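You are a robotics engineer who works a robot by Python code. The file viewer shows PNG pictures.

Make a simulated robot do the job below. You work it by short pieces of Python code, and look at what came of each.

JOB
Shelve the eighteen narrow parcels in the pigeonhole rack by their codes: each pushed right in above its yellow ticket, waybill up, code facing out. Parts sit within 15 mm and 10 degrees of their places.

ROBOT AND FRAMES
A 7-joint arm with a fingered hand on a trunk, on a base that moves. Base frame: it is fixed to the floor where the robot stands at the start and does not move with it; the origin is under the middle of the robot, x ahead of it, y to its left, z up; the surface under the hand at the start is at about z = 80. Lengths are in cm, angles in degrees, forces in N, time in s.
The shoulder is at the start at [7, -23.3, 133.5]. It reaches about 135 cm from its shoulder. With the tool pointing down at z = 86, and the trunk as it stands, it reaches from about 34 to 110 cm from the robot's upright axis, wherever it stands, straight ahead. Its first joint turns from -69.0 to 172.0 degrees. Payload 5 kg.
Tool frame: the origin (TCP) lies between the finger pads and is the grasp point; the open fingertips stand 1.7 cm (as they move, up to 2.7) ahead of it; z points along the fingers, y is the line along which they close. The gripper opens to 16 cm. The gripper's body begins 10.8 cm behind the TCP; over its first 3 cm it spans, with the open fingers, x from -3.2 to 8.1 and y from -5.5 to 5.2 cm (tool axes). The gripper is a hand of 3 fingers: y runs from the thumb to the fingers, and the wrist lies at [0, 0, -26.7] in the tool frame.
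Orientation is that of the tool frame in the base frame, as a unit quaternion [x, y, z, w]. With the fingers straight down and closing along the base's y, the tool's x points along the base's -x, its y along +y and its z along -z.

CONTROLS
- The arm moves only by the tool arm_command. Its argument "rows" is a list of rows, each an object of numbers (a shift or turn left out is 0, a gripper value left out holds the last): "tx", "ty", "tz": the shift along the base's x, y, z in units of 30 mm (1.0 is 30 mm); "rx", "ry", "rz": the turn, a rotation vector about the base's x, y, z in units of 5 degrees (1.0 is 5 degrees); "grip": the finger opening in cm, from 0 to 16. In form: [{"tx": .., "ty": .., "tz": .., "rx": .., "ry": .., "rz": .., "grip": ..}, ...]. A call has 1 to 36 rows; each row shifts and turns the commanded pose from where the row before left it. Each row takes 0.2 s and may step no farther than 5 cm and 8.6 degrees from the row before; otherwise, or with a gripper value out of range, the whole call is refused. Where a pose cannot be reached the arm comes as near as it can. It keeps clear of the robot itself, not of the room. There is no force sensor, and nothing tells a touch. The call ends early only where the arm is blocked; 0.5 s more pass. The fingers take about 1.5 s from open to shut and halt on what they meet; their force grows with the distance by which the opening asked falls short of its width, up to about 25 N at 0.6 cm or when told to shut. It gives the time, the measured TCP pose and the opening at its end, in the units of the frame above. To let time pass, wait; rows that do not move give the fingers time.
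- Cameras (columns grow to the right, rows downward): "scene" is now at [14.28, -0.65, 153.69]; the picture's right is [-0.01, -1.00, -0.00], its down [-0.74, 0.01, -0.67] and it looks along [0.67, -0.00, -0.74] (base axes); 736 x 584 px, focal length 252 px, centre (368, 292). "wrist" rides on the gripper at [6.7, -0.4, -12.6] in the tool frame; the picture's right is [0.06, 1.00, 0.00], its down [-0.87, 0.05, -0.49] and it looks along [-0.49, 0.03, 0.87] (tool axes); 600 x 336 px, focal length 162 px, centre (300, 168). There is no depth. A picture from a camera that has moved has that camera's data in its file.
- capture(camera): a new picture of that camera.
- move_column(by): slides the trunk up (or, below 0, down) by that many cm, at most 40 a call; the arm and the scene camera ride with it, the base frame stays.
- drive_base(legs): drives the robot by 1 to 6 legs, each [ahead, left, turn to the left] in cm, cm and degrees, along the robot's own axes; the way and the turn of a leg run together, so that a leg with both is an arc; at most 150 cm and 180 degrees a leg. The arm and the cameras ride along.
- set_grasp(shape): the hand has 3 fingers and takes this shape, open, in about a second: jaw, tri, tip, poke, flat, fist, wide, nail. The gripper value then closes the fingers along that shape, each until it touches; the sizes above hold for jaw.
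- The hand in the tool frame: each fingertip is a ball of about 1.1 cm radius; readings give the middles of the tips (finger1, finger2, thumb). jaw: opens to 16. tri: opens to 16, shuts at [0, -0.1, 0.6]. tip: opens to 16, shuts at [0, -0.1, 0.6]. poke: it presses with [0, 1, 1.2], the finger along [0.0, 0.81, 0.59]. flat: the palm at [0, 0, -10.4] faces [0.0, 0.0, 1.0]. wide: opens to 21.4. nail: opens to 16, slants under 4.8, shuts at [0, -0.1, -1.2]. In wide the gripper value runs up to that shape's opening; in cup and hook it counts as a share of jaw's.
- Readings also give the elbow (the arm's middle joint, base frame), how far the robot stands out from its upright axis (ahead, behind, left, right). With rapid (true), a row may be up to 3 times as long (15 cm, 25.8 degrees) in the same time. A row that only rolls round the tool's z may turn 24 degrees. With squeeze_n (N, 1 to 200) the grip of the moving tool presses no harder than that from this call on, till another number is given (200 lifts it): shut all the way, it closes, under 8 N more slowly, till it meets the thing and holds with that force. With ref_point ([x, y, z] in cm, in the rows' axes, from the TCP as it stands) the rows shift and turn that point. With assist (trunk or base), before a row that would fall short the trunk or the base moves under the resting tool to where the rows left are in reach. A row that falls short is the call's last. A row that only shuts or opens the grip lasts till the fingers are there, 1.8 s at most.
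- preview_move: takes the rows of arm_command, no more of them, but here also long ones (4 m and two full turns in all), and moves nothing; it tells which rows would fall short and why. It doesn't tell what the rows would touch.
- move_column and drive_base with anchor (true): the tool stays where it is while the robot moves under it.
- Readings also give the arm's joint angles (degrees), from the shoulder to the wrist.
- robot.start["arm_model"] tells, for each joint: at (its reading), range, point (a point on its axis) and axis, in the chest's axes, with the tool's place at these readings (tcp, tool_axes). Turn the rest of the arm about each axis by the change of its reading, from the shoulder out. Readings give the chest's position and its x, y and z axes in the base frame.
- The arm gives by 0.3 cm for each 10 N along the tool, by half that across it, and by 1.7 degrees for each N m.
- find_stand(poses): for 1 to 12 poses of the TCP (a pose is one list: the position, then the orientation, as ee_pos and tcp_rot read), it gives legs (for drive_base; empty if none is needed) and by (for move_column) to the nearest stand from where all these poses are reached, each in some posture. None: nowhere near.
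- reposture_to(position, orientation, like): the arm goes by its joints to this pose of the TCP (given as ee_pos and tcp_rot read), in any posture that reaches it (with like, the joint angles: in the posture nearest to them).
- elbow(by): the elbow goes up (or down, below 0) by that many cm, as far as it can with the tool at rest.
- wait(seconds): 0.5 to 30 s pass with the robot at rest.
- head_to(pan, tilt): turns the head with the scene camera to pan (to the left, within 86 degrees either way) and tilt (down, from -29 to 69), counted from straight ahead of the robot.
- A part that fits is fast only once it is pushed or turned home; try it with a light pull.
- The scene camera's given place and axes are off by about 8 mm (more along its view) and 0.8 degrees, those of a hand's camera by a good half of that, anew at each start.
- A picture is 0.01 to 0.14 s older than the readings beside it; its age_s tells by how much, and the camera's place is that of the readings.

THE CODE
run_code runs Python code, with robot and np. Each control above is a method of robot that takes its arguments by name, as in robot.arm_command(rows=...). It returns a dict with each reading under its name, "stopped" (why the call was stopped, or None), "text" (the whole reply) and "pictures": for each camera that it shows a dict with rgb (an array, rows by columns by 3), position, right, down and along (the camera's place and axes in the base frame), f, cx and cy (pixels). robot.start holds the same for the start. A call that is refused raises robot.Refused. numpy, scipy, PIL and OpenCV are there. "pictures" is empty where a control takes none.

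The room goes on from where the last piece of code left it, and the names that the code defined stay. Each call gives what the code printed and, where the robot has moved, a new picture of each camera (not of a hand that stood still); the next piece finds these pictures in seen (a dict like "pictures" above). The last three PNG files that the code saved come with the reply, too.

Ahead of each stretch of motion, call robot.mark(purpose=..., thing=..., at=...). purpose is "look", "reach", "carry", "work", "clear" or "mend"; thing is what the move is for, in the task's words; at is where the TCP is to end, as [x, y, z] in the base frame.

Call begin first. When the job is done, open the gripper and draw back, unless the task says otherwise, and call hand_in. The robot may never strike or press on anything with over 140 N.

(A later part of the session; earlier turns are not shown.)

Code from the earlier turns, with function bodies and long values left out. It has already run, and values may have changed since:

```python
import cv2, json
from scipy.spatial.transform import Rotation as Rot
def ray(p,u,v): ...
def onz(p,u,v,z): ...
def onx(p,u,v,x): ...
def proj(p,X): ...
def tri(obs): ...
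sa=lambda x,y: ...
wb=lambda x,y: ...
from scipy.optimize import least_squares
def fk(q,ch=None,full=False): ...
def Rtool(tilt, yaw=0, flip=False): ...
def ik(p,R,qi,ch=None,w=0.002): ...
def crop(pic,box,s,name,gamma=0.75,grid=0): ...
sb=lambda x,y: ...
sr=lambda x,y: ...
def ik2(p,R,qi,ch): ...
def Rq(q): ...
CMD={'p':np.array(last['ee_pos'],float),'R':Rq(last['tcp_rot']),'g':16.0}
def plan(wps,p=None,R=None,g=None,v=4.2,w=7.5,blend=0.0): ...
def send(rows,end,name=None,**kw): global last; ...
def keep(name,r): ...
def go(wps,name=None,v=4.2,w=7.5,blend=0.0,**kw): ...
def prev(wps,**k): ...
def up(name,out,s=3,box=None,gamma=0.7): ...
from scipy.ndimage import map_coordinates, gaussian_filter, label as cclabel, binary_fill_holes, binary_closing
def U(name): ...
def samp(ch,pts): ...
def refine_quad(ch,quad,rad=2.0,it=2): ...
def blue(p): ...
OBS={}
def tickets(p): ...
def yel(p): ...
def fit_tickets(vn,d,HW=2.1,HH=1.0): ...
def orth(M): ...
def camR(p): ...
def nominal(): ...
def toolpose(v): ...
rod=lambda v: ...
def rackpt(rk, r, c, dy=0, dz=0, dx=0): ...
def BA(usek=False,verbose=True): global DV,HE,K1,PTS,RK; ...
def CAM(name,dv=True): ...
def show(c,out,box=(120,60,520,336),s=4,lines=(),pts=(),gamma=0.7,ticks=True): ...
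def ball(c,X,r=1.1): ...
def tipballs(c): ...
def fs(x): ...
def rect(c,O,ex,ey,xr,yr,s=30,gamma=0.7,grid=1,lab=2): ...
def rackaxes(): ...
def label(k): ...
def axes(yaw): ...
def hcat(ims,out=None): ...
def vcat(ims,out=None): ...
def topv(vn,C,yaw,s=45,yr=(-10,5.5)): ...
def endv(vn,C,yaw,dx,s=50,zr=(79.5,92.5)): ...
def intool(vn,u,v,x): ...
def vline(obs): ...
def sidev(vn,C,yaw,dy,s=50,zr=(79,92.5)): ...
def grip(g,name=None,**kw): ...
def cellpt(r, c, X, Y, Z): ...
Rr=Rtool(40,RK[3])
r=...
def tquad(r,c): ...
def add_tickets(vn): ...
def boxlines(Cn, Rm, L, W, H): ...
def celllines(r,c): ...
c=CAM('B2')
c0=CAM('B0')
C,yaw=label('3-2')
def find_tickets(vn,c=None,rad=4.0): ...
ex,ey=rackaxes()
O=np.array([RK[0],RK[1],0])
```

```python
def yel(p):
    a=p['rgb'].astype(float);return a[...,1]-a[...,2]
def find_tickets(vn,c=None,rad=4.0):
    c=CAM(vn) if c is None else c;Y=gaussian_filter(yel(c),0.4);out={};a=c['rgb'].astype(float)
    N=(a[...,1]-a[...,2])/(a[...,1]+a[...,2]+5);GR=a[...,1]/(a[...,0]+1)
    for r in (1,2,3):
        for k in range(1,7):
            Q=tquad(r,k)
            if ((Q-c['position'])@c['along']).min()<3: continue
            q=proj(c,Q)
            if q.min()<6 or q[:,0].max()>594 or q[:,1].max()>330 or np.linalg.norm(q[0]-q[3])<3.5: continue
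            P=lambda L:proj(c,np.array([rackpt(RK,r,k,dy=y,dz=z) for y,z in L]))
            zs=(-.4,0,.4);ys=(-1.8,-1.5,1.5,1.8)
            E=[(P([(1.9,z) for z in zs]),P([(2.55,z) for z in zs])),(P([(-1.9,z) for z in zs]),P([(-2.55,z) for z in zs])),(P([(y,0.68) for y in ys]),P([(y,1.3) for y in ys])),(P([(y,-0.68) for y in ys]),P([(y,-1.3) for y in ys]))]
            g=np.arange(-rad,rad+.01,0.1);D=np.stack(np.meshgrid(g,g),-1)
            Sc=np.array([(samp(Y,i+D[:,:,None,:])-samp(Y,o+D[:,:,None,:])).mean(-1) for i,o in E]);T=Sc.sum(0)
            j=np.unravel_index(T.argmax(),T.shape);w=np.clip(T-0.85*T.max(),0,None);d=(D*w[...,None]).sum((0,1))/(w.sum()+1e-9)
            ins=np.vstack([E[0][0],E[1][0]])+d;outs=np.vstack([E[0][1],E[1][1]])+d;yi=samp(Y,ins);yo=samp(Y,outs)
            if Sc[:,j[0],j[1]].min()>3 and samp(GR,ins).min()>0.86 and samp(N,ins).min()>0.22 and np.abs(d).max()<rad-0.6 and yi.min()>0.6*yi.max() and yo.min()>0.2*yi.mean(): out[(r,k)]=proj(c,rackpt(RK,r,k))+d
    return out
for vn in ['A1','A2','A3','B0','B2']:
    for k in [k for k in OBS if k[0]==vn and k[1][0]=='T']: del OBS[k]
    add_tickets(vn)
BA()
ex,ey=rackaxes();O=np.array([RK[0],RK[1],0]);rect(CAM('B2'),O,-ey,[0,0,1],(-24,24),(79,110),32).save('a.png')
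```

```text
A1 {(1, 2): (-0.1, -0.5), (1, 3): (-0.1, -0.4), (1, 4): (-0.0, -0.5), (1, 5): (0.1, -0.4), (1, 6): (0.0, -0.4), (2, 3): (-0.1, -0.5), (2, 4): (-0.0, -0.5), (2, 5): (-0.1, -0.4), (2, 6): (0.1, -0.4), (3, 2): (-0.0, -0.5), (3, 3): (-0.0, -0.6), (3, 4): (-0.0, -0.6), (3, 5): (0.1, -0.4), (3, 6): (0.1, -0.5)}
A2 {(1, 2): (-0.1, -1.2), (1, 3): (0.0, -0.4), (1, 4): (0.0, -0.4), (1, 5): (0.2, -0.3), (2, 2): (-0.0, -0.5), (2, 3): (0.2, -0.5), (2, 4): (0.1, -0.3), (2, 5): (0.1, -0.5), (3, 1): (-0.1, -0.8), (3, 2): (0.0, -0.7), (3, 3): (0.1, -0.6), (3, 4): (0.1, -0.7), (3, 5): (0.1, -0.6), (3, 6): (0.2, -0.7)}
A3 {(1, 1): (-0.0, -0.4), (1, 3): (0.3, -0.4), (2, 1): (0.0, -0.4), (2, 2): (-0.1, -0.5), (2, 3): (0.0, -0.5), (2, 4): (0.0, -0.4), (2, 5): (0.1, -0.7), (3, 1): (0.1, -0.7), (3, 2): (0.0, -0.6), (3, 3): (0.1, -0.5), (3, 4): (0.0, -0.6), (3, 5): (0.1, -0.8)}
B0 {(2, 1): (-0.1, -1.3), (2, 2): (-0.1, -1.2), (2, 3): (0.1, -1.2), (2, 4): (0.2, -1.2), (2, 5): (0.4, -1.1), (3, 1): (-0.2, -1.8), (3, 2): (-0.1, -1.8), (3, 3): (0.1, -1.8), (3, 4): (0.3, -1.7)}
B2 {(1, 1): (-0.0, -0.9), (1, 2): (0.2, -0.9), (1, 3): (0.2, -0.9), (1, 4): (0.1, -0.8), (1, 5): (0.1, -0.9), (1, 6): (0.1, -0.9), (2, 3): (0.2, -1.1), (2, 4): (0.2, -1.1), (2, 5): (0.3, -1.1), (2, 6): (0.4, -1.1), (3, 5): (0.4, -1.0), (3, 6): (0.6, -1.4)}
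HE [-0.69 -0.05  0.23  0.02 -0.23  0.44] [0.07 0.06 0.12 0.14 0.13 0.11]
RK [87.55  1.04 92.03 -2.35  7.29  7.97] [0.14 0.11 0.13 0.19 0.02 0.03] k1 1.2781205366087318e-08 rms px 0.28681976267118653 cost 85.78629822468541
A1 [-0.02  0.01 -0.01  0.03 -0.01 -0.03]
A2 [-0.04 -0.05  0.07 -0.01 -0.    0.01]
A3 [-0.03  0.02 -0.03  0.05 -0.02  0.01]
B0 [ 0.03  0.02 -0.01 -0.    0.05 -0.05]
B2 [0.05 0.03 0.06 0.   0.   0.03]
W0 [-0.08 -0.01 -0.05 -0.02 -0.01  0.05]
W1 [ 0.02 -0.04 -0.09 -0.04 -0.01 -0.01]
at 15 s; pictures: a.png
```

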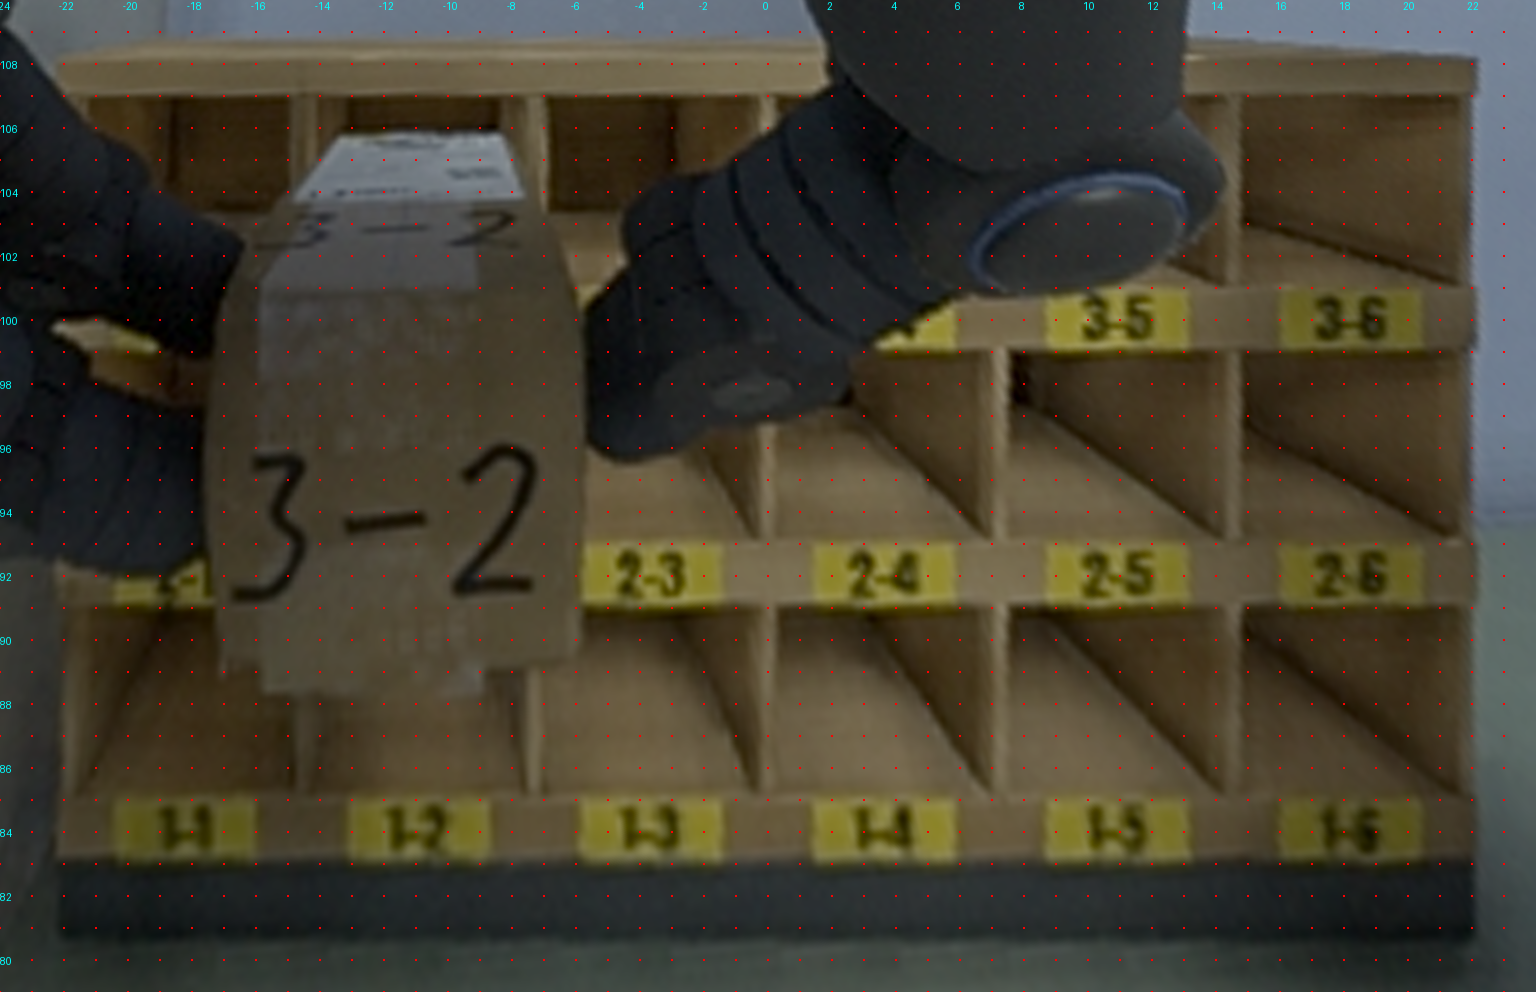

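```python
def cellpt(r,c,X,Y,Z): return rackpt(RK,r,c,dy=Y,dz=1.05+Z,dx=X)
def Rz(y): return Rot.from_euler('z',y,degrees=True).as_matrix()
def onplane(c,u,v,P0,n):
    o,d=ray(c,u,v);return o+d*((P0-o)@n)/(d@n)
C,yaw=label('3-2');a,b=axes(yaw);E0=C-8.05*a-0.1*b   # middle of the coded end's top edge
c0=CAM('B0');c2=CAM('B2')
f0=np.array([(590,356),(853,367),(826,285),(641,278),(651,680),(730,672),(755,735),(540,727)])/6+[180,90]
f2=np.array([(620,403),(966,407),(937,307),(692,303),(695,820),(798,813),(835,892),(550,888)])/8+[200,100]
M=np.array([PTS['3-2c%d'%i] for i in range(4)]+[onplane(c0,*u,E0,a) for u in f0[4:]]);bias=f0-proj(c0,M);print(bias)
Ml=(M-E0)@Rz(yaw)
Ti=c0['tR'].T@(E0-c0['tp']);Ri=c0['tR'].T@Rz(yaw)
def fh(x):
    R=Ri@rod(np.radians(x[3:]));t=Ti+Ri@x[:3];X=c2['tp']+(c2['tR']@(t+Ml@R.T).T).T
    return np.r_[(proj(c2,X)+bias-f2).ravel()/0.4,x[:3]/0.3,x[3:]/2]
s2=least_squares(fh,np.zeros(6));print('in-hand change',s2.x,np.abs(s2.fun).max())
HT=Ti+Ri@s2.x[:3];HR=Ri@rod(np.radians(s2.x[3:]))
def incell(r,c,X): return (np.array(X)-cellpt(r,c,0,0,0))@Rz(RK[3])
E=c2['tp']+c2['tR']@HT;Rp=c2['tR']@HR
print('end top',incell(3,2,E),'nose top',incell(3,2,E+12*Rp[:,0]),Rot.from_matrix(Rz(RK[3]).T@Rp).as_euler('xyz',degrees=True),'tp-cmd',c2['tp']-CMD['p'])
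show(c2,'a.png',(230,110,360,240),10,boxlines(E,Rp,12,4.95,5.0)+celllines(3,2),gamma=0.55)
```

```text
[[ 0.12  0.18]
 [ 0.01 -0.01]
 [-0.11 -0.21]
 [ 0.05 -0.02]
 [ 0.   -0.  ]
 [ 0.   -0.  ]
 [ 0.   -0.  ]
 [ 0.   -0.  ]]
in-hand change [ 0.14  0.2  -0.   -1.25  0.92 -0.75] 0.9217196358575563
end top [-15.53  -0.05   5.62] nose top [-3.54 -0.27  5.44] [-1.2   0.87 -1.03] tp-cmd [-0.17 -0.11  0.01]
at 15 s; pictures: a.png
```

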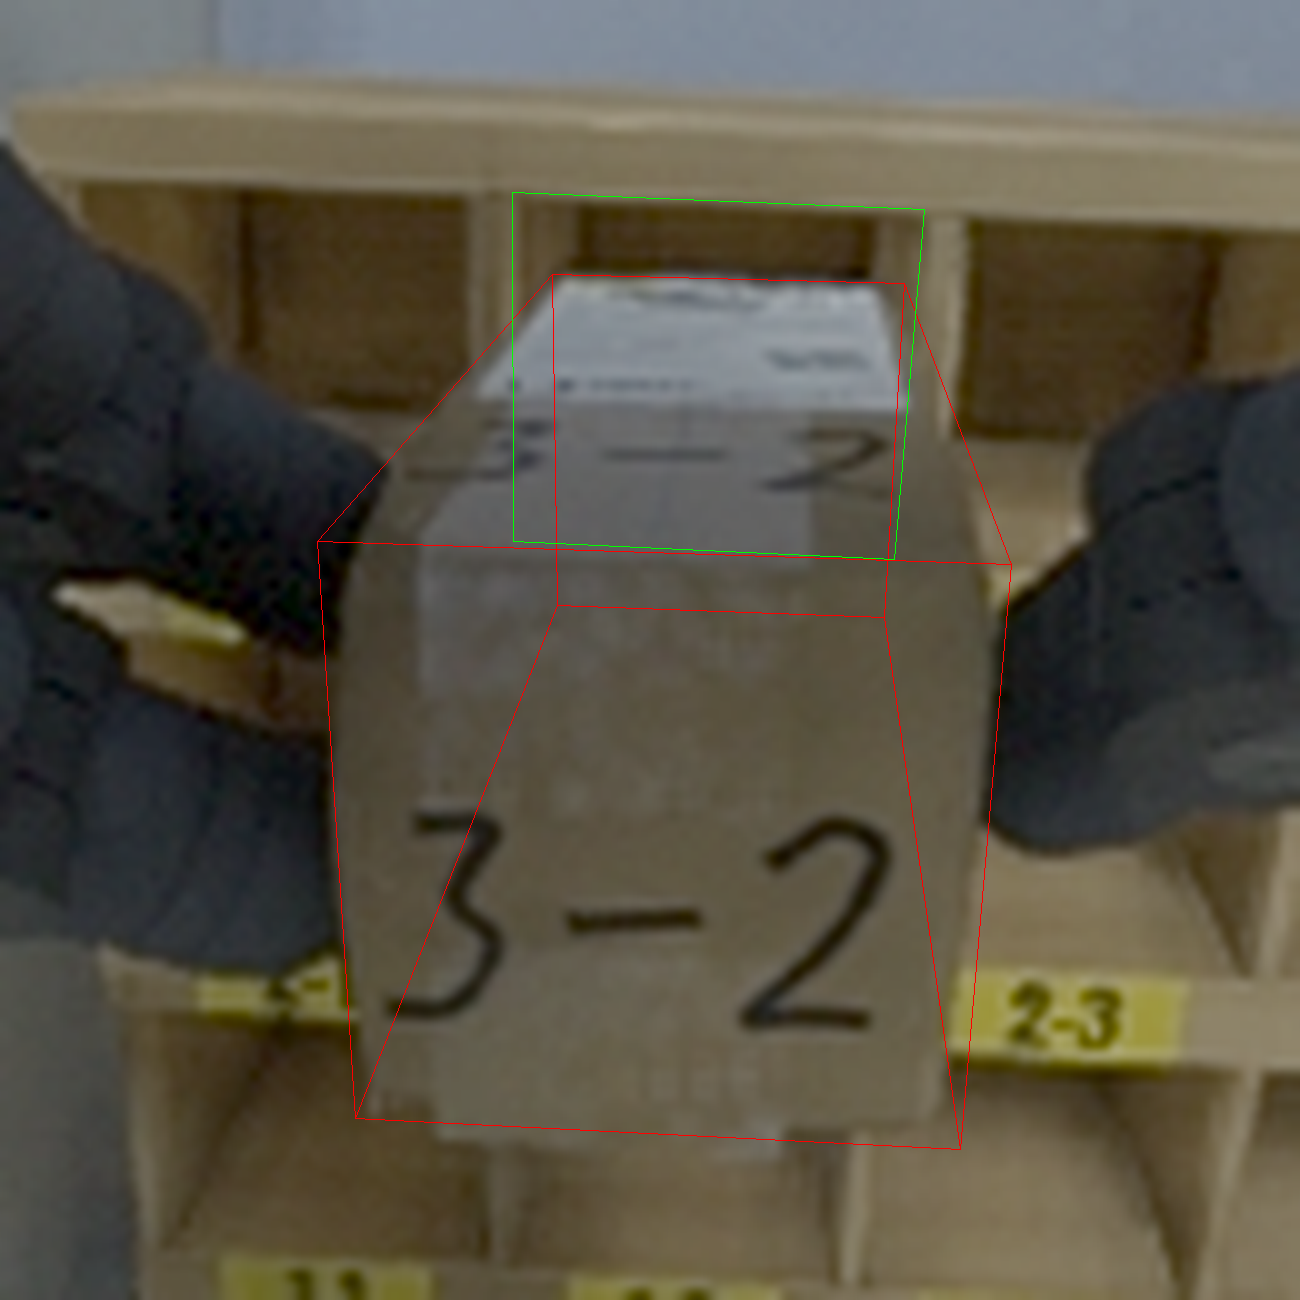

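```python
CMD['p']=CMD['p']+[-0.12,-0.07,0.0]
def toolfor(r,c,d,Y,Ztop,psi=0,pitch=0,L=12.):
    # tool pose that puts the nose d deep; Y and Ztop hold where the parcel crosses the rack face (or at its nose)
    Rp=Rz(RK[3]+psi)@Rot.from_euler('y',pitch,degrees=True).as_matrix()
    E=cellpt(r,c,min(d,0),Y,Ztop)+Rp[:,0]*(max(d,0)-L);R=Rp@HR.T
    return E-R@HT,R
wps=[(*toolfor(3,2,-0.5,-0.15,5.5),None,2.0),(*toolfor(3,2,5.5,-0.25,5.4),None,2.0),(*toolfor(3,2,7.4,-0.3,5.05),None,1.2)]
robot.mark(purpose="carry",thing="parcel 3-2",at=wps[-1][0].tolist())
r=go(wps,'B3');print(r['fingertips'])
c=CAM('B3');add_tickets('B3')
show(c,'a.png',(150,40,450,300),5,boxlines(c['tp']+c['tR']@HT,c['tR']@HR,12,4.95,5.0)+sum([celllines(r,k) for r in (2,3) for k in (1,2,3)],[]),gamma=0.55)
```

```text
B3 t 17.0 rows 8 ee [85.06, 11.76, 104.44] err [0.01 0.02 0.02] [-0.28  0.26 -0.2 ] open 4.76 q [102.2, 1.6, -125.4, 81.6, -50.9, -23.7, 82.6] 
[[1.47, 3.41, 0.57], [-1.54, 3.39, 0.51], [0.03, -3.4, 0.36]]
B3 {(1, 1): (1.0, -0.0), (1, 2): (0.8, 0.0), (1, 3): (0.6, 0.1), (1, 4): (0.5, 0.1), (1, 5): (0.3, 0.2), (1, 6): (0.3, 0.2), (2, 1): (1.0, 0.1), (2, 2): (0.7, 0.1), (2, 3): (0.5, 0.1), (2, 4): (0.4, 0.1), (2, 5): (0.3, 0.2), (2, 6): (0.3, 0.2), (3, 3): (0.6, 0.3), (3, 4): (0.5, 0.2), (3, 5): (0.4, 0.1)}
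at 17 s; pictures: scene, wrist, a.png
```

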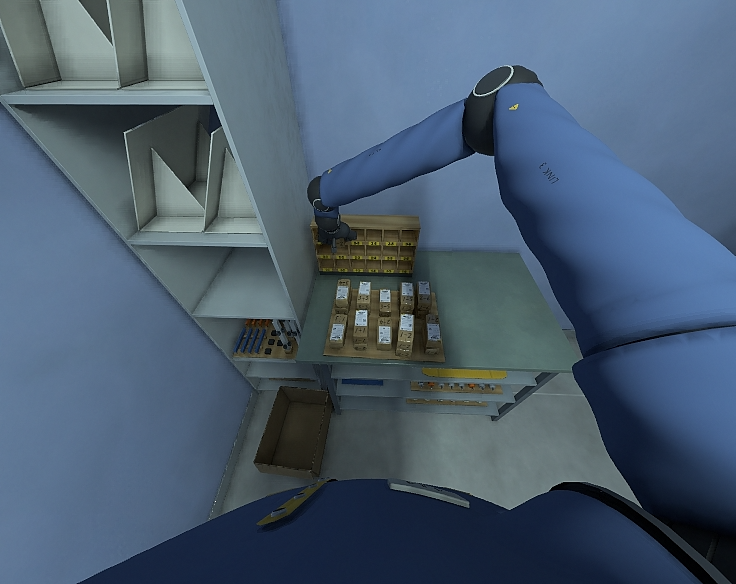

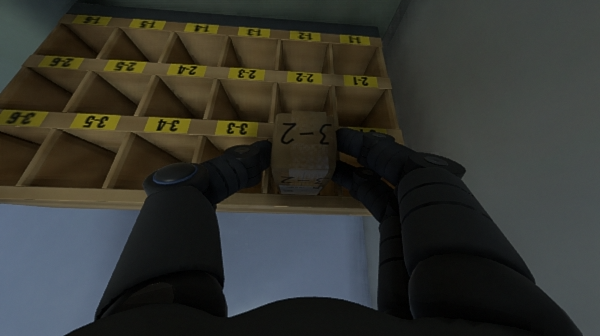

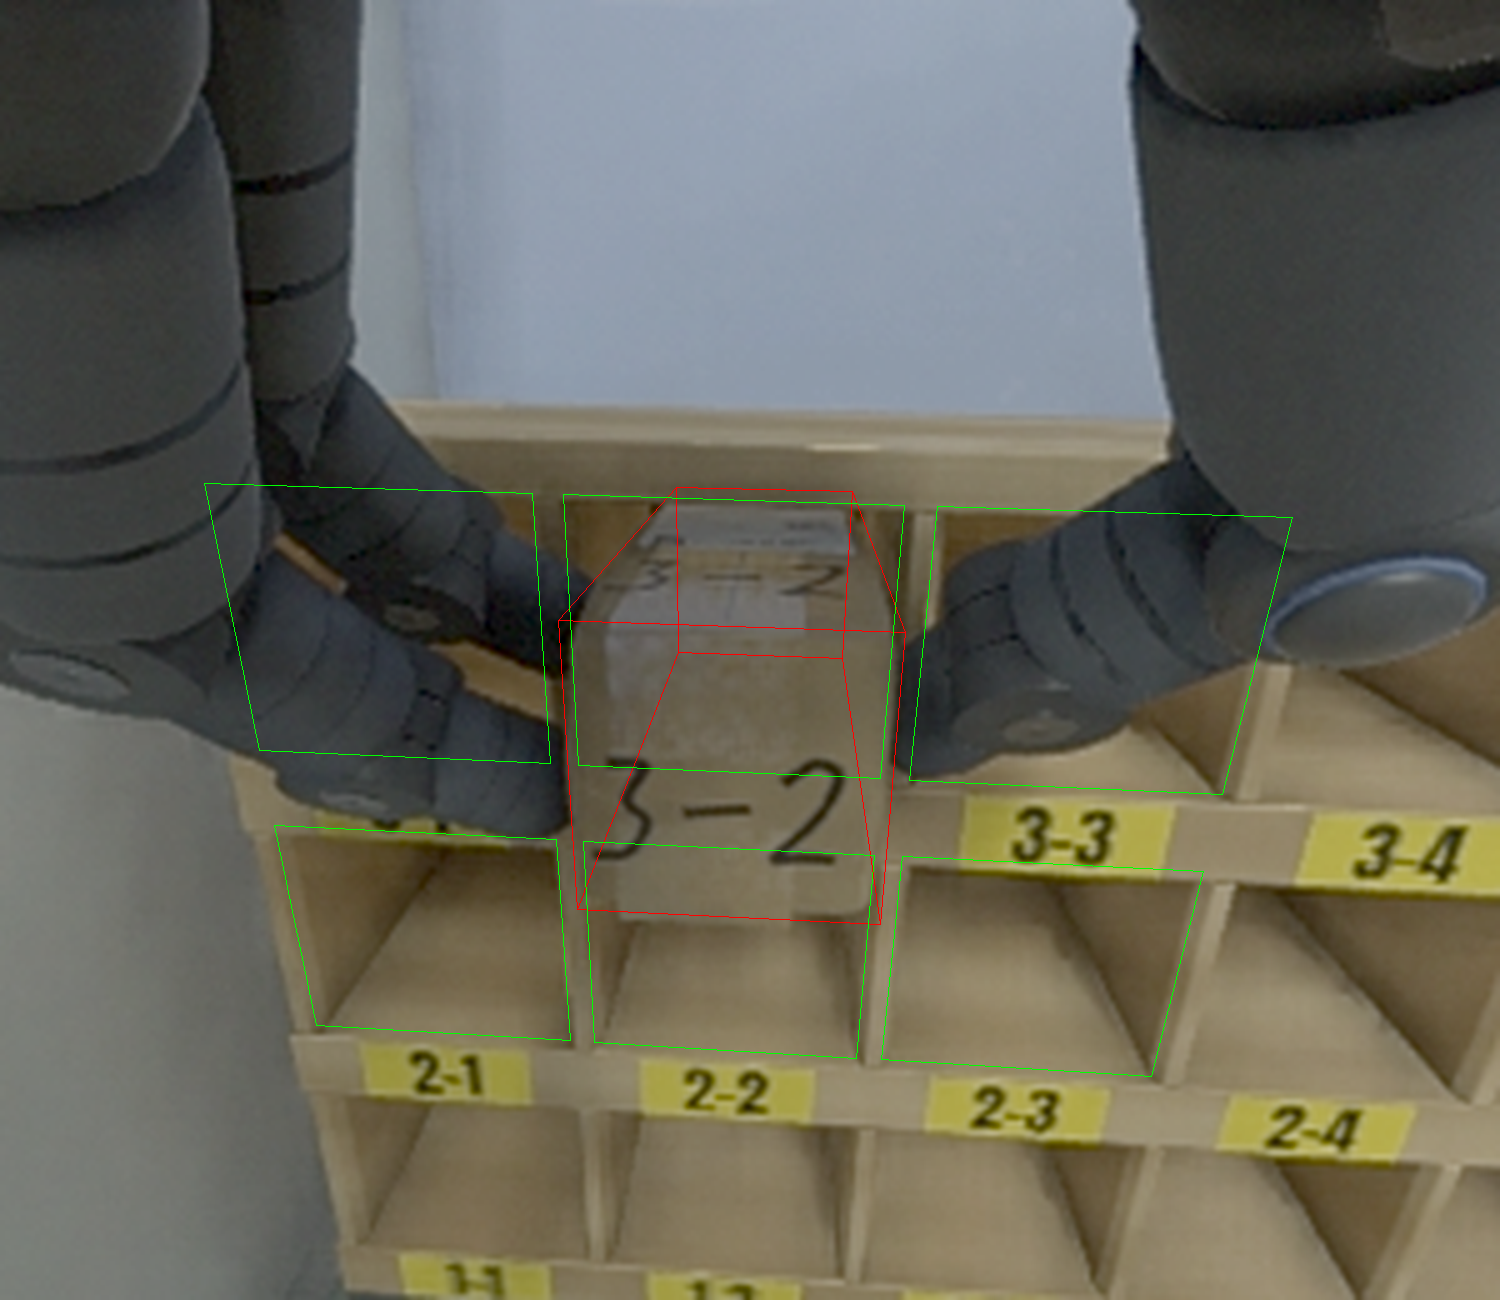

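```python
BA()
c=CAM('B3')
for nm,uv,(r,k) in [('back corner 2-1',(447,853),(2,1))]:
    print(nm,incell(r,k,onz(c,uv[0]/5+150,uv[1]/5+40,cellpt(r,k,0,0,0)[2])))
c2=CAM('B2');print('3-3 back',incell(3,3,onz(c2,1100/8+200,429/8+100,cellpt(3,3,0,0,0)[2])),incell(3,1,onz(c2,500/8+200,408/8+100,cellpt(3,3,0,0,0)[2])))
for nm,a,x in [('f DIP',(352,800),2.6),('f PIP',(68,677),2.8),('t DIP',(1045,722),1.3),('t PIP',(1378,610),1.5),('f2 DIP',(413,612),-0.4)]:
    print(nm,intool('B3',a[0]/5+150,a[1]/5+40,x))
ex,ey=rackaxes()
rect(c,cellpt(2,3,0,0,0),-ey,ex,(-19,19),(-2,11),40,gamma=0.5,lab=1).save('a.png')
show(c,'b.png',(0,0,600,336),2,gamma=0.5)
```

```text
HE [-0.7  -0.03  0.23  0.06 -0.27  0.49] [0.07 0.06 0.12 0.1  0.11 0.09]
RK [87.56  0.99 91.98 -2.44  7.29  7.98] [0.13 0.09 0.11 0.15 0.02 0.02] k1 1.8312834783540075e-08 rms px 0.2787416837924562 cost 86.60911272547725
A1 [-0.02  0.   -0.01  0.03 -0.   -0.03]
A2 [-0.04 -0.06  0.07 -0.02  0.    0.01]
A3 [-0.03  0.02 -0.03  0.04 -0.01 -0.  ]
B0 [ 0.03  0.02 -0.02 -0.01  0.06 -0.05]
B2 [ 0.07  0.    0.05 -0.01  0.    0.03]
B3 [-0.02  0.04  0.03  0.01 -0.02  0.02]
W0 [-0.08 -0.03 -0.06 -0.02 -0.    0.04]
W1 [ 0.02 -0.04 -0.08 -0.03 -0.01 -0.02]
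back corner 2-1 [8.   3.17 0.  ]
3-3 back [ 9.08 -0.71  0.  ] [8.37 1.44 0.  ]
f DIP [ 2.6   5.35 -1.17]
f PIP [ 2.8   6.26 -5.34]
t DIP [ 1.3  -4.27 -2.11]
t PIP [ 1.5  -6.4  -5.55]
f2 DIP [-0.4   5.17 -1.39]
at 17 s; pictures: a.png, b.png
```

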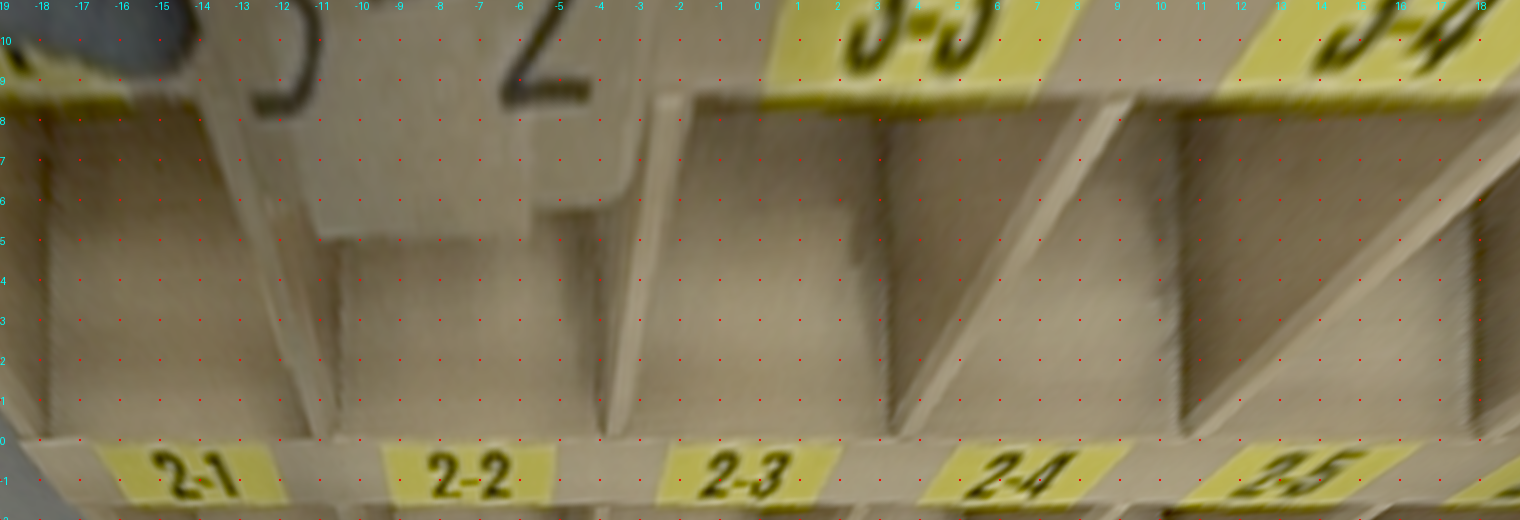

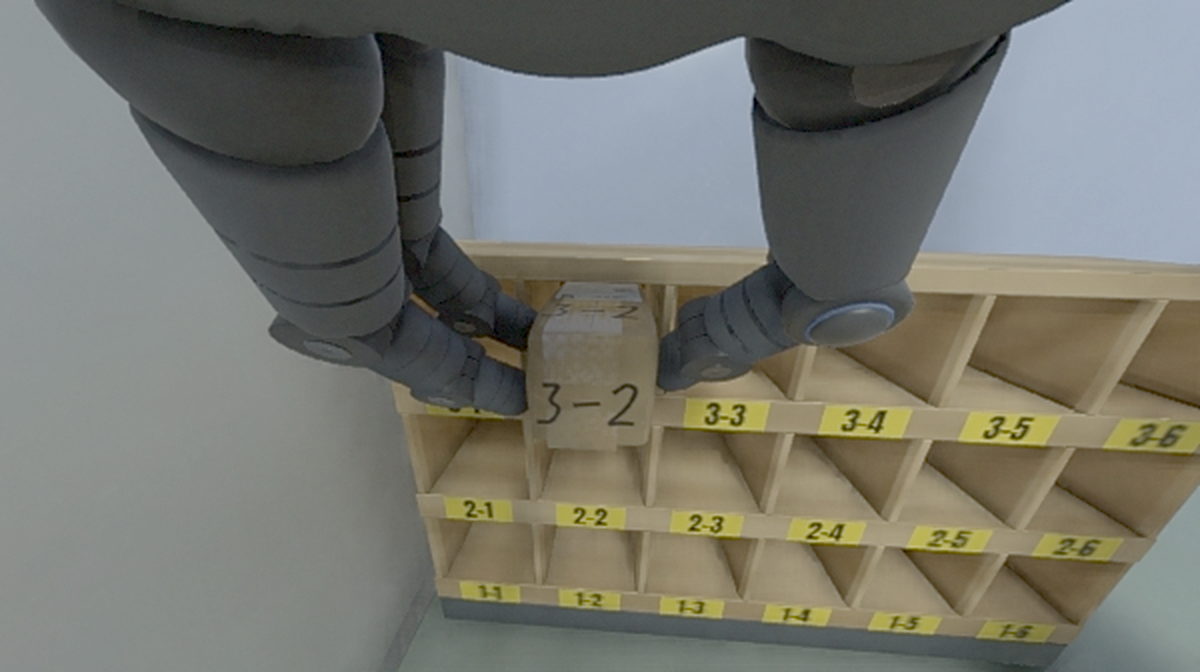

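```python
ims=[]
for vn,k,side in [('B2',3,-1),('B2',1,1),('A3',5,-1),('A2',6,-1),('A2',1,1),('A1',1,1)]:
    ims.append(rect(CAM(vn),cellpt(3,k,0,side*3.28,0),ex,[0,0,1],(-1,12),(-1,7),36,gamma=0.5,lab=1))
vcat([hcat(ims[:3]),hcat(ims[3:]),rect(CAM('W0'),cellpt(3,5,0,0,7.15),-ey,ex,(-12,13),(-2,12),36,gamma=0.6,lab=1)],'a.png')
```

```text
at 17 s; pictures: a.png
```

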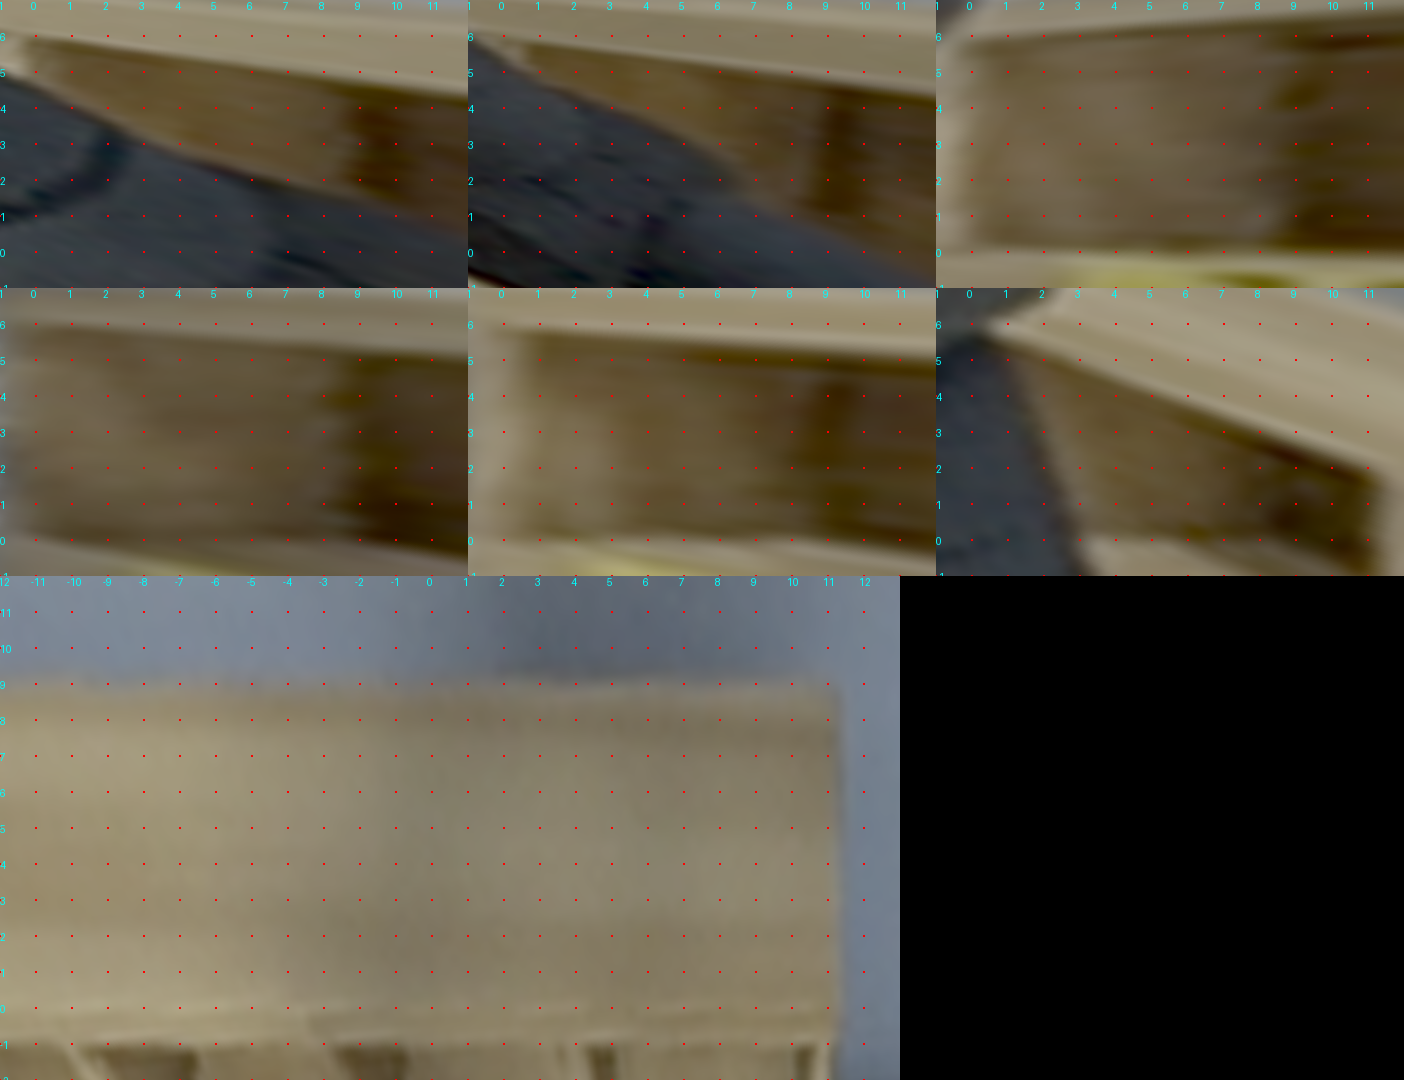

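```python
def pushpose(r,c,Xend,Y,Z,R,op=1.0):
    # tool position that puts the front of the leading fingertip at (Xend,Y,Z) of the cell
    ex,ey=rackaxes();tips=[np.array([s*1.5,1.05+op/2,0.58]) for s in (1,-1)]
    t=max(tips,key=lambda t:(R@t)@ex)
    return cellpt(r,c,Xend-1.0,Y,Z)-R@t
def release_push(r,c,d,Y,Z=2.8,W=4.8,psi=0,Rp=None,home=-3.35,name=None,op=1.0,gap=0.9,thing=None):
    ex,ey=rackaxes();R=CMD['R'];Rp=R if Rp is None else Rp;a,_=axes(RK[3]+psi)
    th=thing or 'parcel %d-%d'%(r,c)
    pre=pushpose(r,c,d-12-0.45,Y,Z,Rp,op);fin=pushpose(r,c,home,Y,Z,Rp,op)
    robot.mark(purpose="work",thing=th,at=fin.tolist())
    back=((CMD['p']-pushpose(r,c,d-12-0.3,Y,Z,R,op))@ex)
    rows=[dict(grip=float(W+gap))];CMD['g']=W+gap
    r2,end=plan([(CMD['p']-a*back,R,W+gap,2.4),(pre,Rp,op,2.0),(fin,Rp,op,1.0)])
    return send(rows+r2,end,name)
r=release_push(3,2,7.4,-0.35,name='B4');print(r['fingertips'])
c=CAM('B4');add_tickets('B4')
show(c,'a.png',(150,40,450,300),5,boxlines(cellpt(3,2,-3.5,-0.3,5.0),Rz(RK[3]),12,4.95,5.0)+tipballs(c),gamma=0.55)
```

```text
B4 t 19.7 rows 8 ee [81.57, 10.8, 103.08] err [-0.54  0.55 -0.17] [-0.1   0.36  0.97] open 2.43 q [102.2, 3.6, -125.6, 87.3, -50.9, -26.9, 84.3] 
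[[1.46, 1.23, 0.17], [-1.51, 2.76, 0.54], [0.01, -1.07, -0.03]]
B4 {(1, 1): (0.2, 0.5), (1, 2): (0.3, 0.6), (1, 3): (0.3, 0.7), (1, 4): (0.4, 0.8), (1, 5): (0.7, 1.0), (1, 6): (0.9, 1.2), (2, 1): (0.3, 0.6), (2, 2): (0.2, 0.6), (2, 3): (0.3, 0.7), (2, 4): (0.5, 0.9), (2, 5): (0.8, 0.9), (2, 6): (1.0, 1.1), (3, 4): (0.6, 0.5), (3, 5): (0.9, 0.8), (3, 6): (1.3, 0.8)}
at 21 s; pictures: scene, wrist, a.png
```

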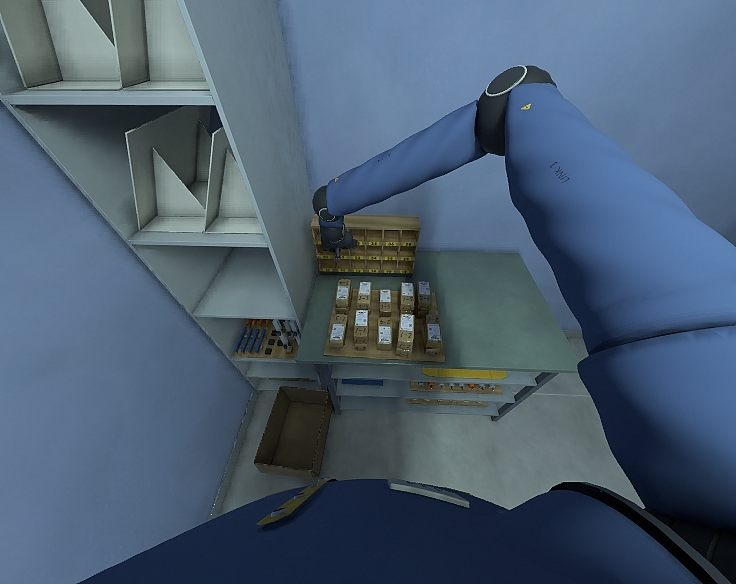

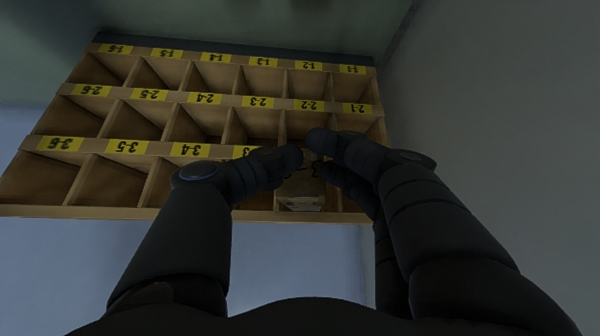

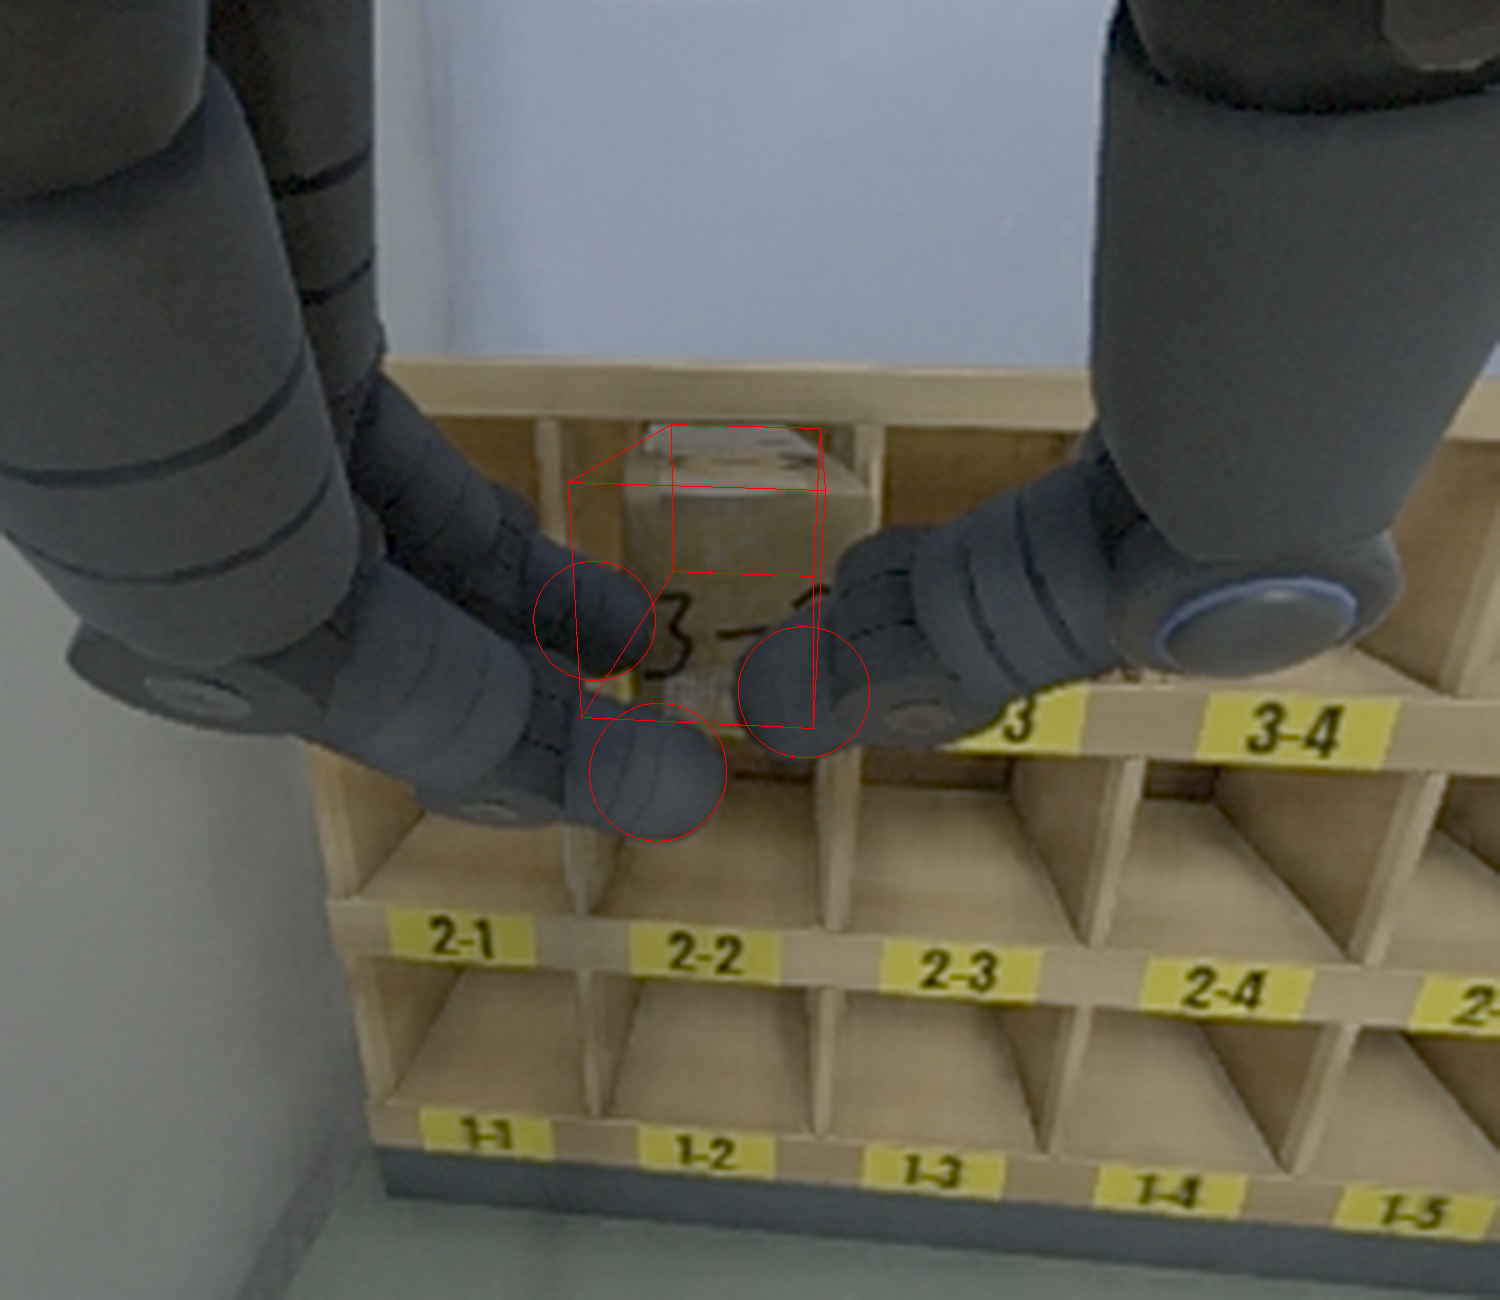

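```python
ex,ey=rackaxes()
robot.mark(purpose="mend",thing="parcel 3-2",at=(CMD['p']-2.2*ex+0.8*ey).tolist())
r=go([(CMD['p']-2.2*ex+0.8*ey,None,4.0)],'B5',v=1.5);print(r['fingertips'])
add_tickets('B5');BA(verbose=False);c=CAM('B5');print(RK,DV['B4'],DV['B5'])
show(c,'a.png',(230,100,370,220),10,boxlines(cellpt(3,2,-3.5,0,5.0),Rz(RK[3]),12,4.95,5.0)+celllines(3,2),gamma=0.55)
rect(c,cellpt(3,2,0,0,5.0),-ey,ex,(-6,6),(-6,6),60,gamma=0.5,lab=1).save('b.png')
```

```text
B5 t 22.3 rows 3 ee [79.88, 11.2, 103.22] err [-0.07  0.05 -0.03] [-0.11  0.11 -0.01] open 3.91 q [102.4, 2.9, -125.3, 89.1, -53.1, -28.1, 87.7] 
[[1.46, 3.01, 0.56], [-1.51, 2.99, 0.65], [-0.03, -3.11, 0.55]]
B5 {(1, 1): (-0.3, 0.2), (1, 2): (-0.3, 0.3), (1, 3): (-0.4, 0.2), (1, 4): (-0.4, 0.2), (1, 5): (-0.4, 0.2), (1, 6): (-0.5, 0.3), (2, 1): (-0.4, 0.3), (2, 2): (-0.4, 0.3), (2, 3): (-0.5, 0.3), (2, 4): (-0.5, 0.3), (2, 5): (-0.6, 0.3), (2, 6): (-0.5, 0.3), (3, 5): (-0.6, 0.3), (3, 6): (-0.5, 0.2)}
[87.56  1.   91.96 -2.46  7.29  7.99] [ 0.04  0.04  0.03 -0.01 -0.05  0.08] [-0.   -0.06  0.03  0.    0.   -0.03]
at 22 s; pictures: scene, wrist, a.png, b.png
```

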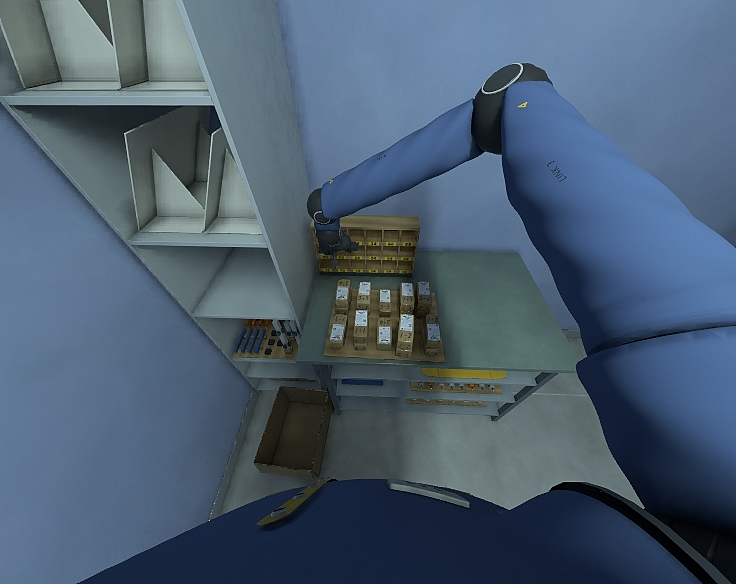

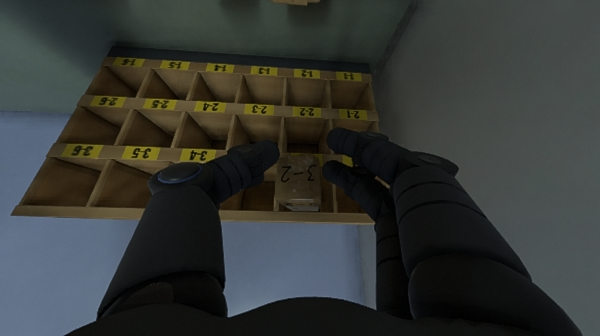

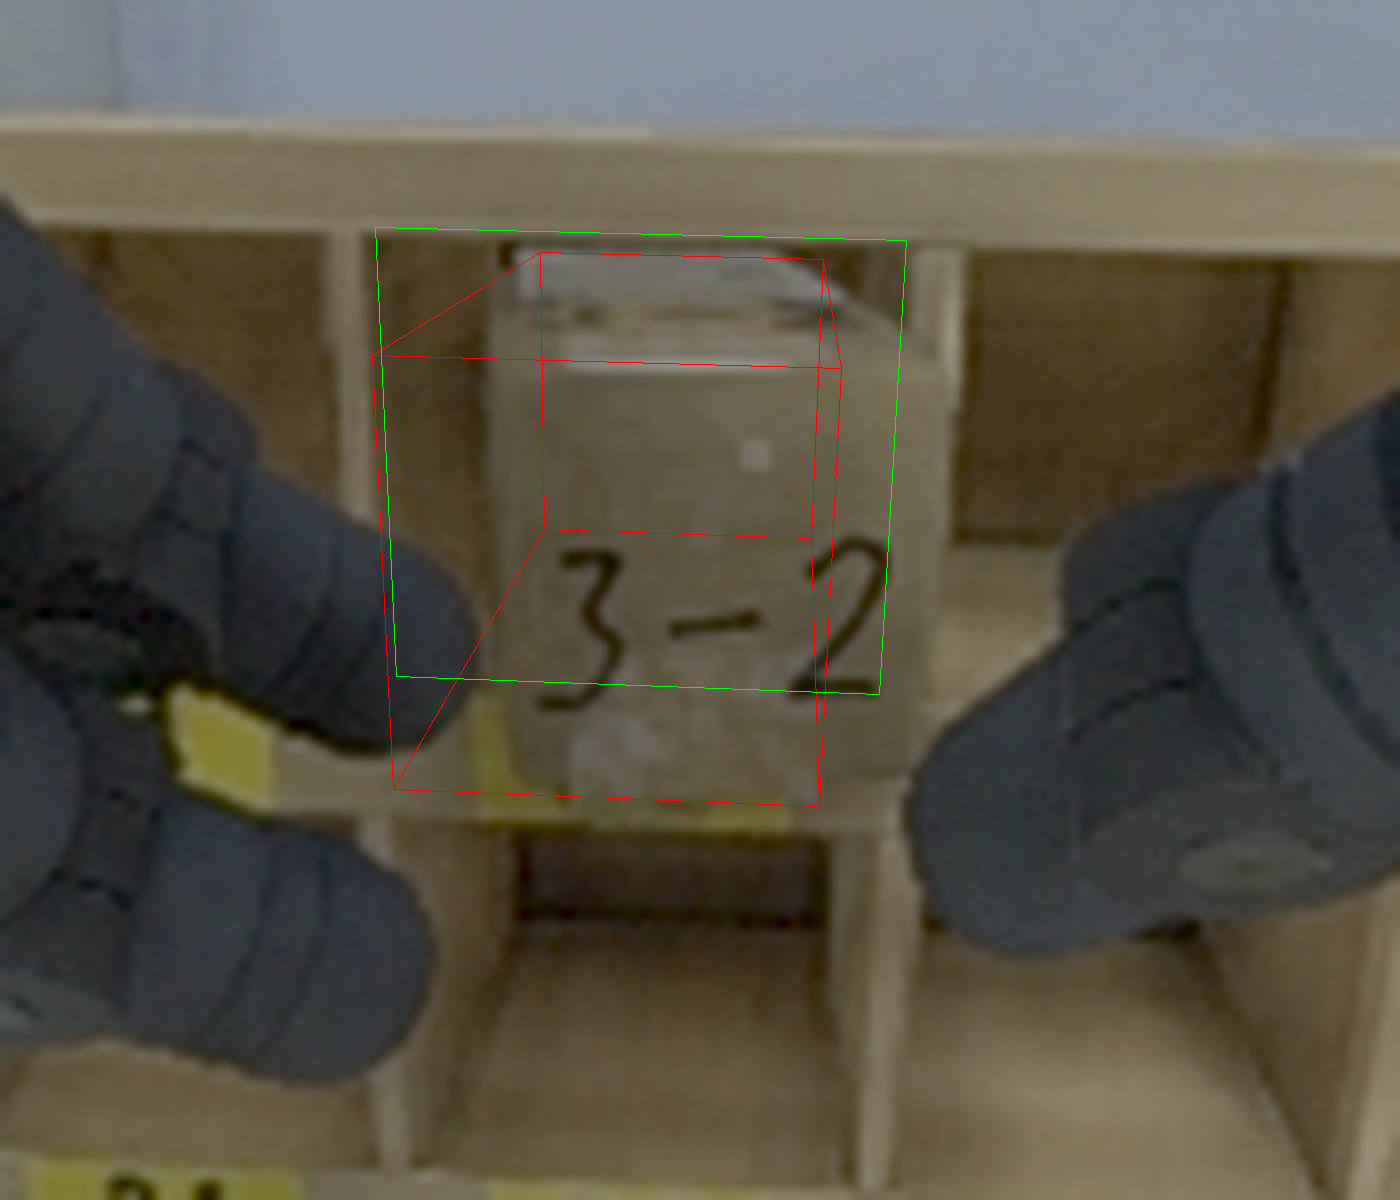

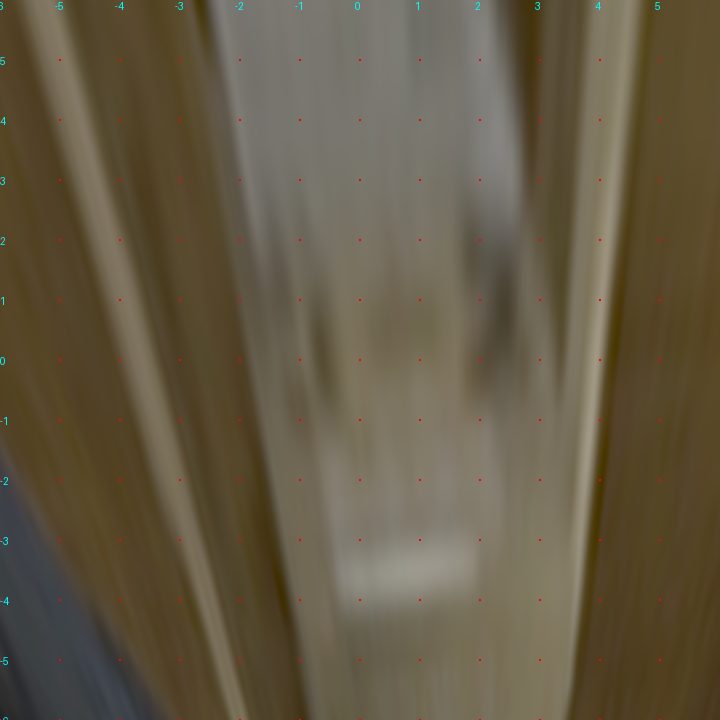

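```python
def chain(*segs):
    """segs: (wps,kwargs); each is eased by itself, all go in one call"""
    rows=[];p,R,g=CMD['p'],CMD['R'],CMD['g']
    for wps,kw in segs:
        rr,(p,R,g)=plan(wps,p,R,g,**kw);rows+=rr
    return rows,(p,R,g)
Rr=Rtool(40,RK[3])
robot.mark(purpose="mend",thing="parcel 3-2",at=pushpose(3,2,-3.4,-0.1,2.8,Rr).tolist())
rows,end=chain(([(cellpt(3,2,-7.0,-1.1,3.0),Rr,6.2,1.5)],{}),([(cellpt(3,2,-3.2,-1.0,3.0),Rr,6.1,2.0),(cellpt(3,2,-3.2,0.45,3.0),Rr,6.0,0.7)],{}),
  ([(cellpt(3,2,-3.6,0.0,3.0),Rr,6.0,1.0),(cellpt(3,2,-7.4,-0.1,2.7),Rr,6.0,2.4)],{}))
r=send(rows,end,'B6');c=CAM('B6')
show(c,'a.png',(230,100,370,220),8,boxlines(cellpt(3,2,-3.5,0,5.0),Rz(RK[3]),12,4.95,5.0)+celllines(3,2),gamma=0.55)
```

```text
B6 t 25.0 rows 11 ee [80.62, 12.1, 103.63] err [-0.01 -0.04 -0.06] [-0.26 -0.02  0.17] open 6.0 q [102.2, 1.1, -124.9, 86.3, -55.0, -26.0, 87.8]
at 25 s; pictures: scene, wrist, a.png
```

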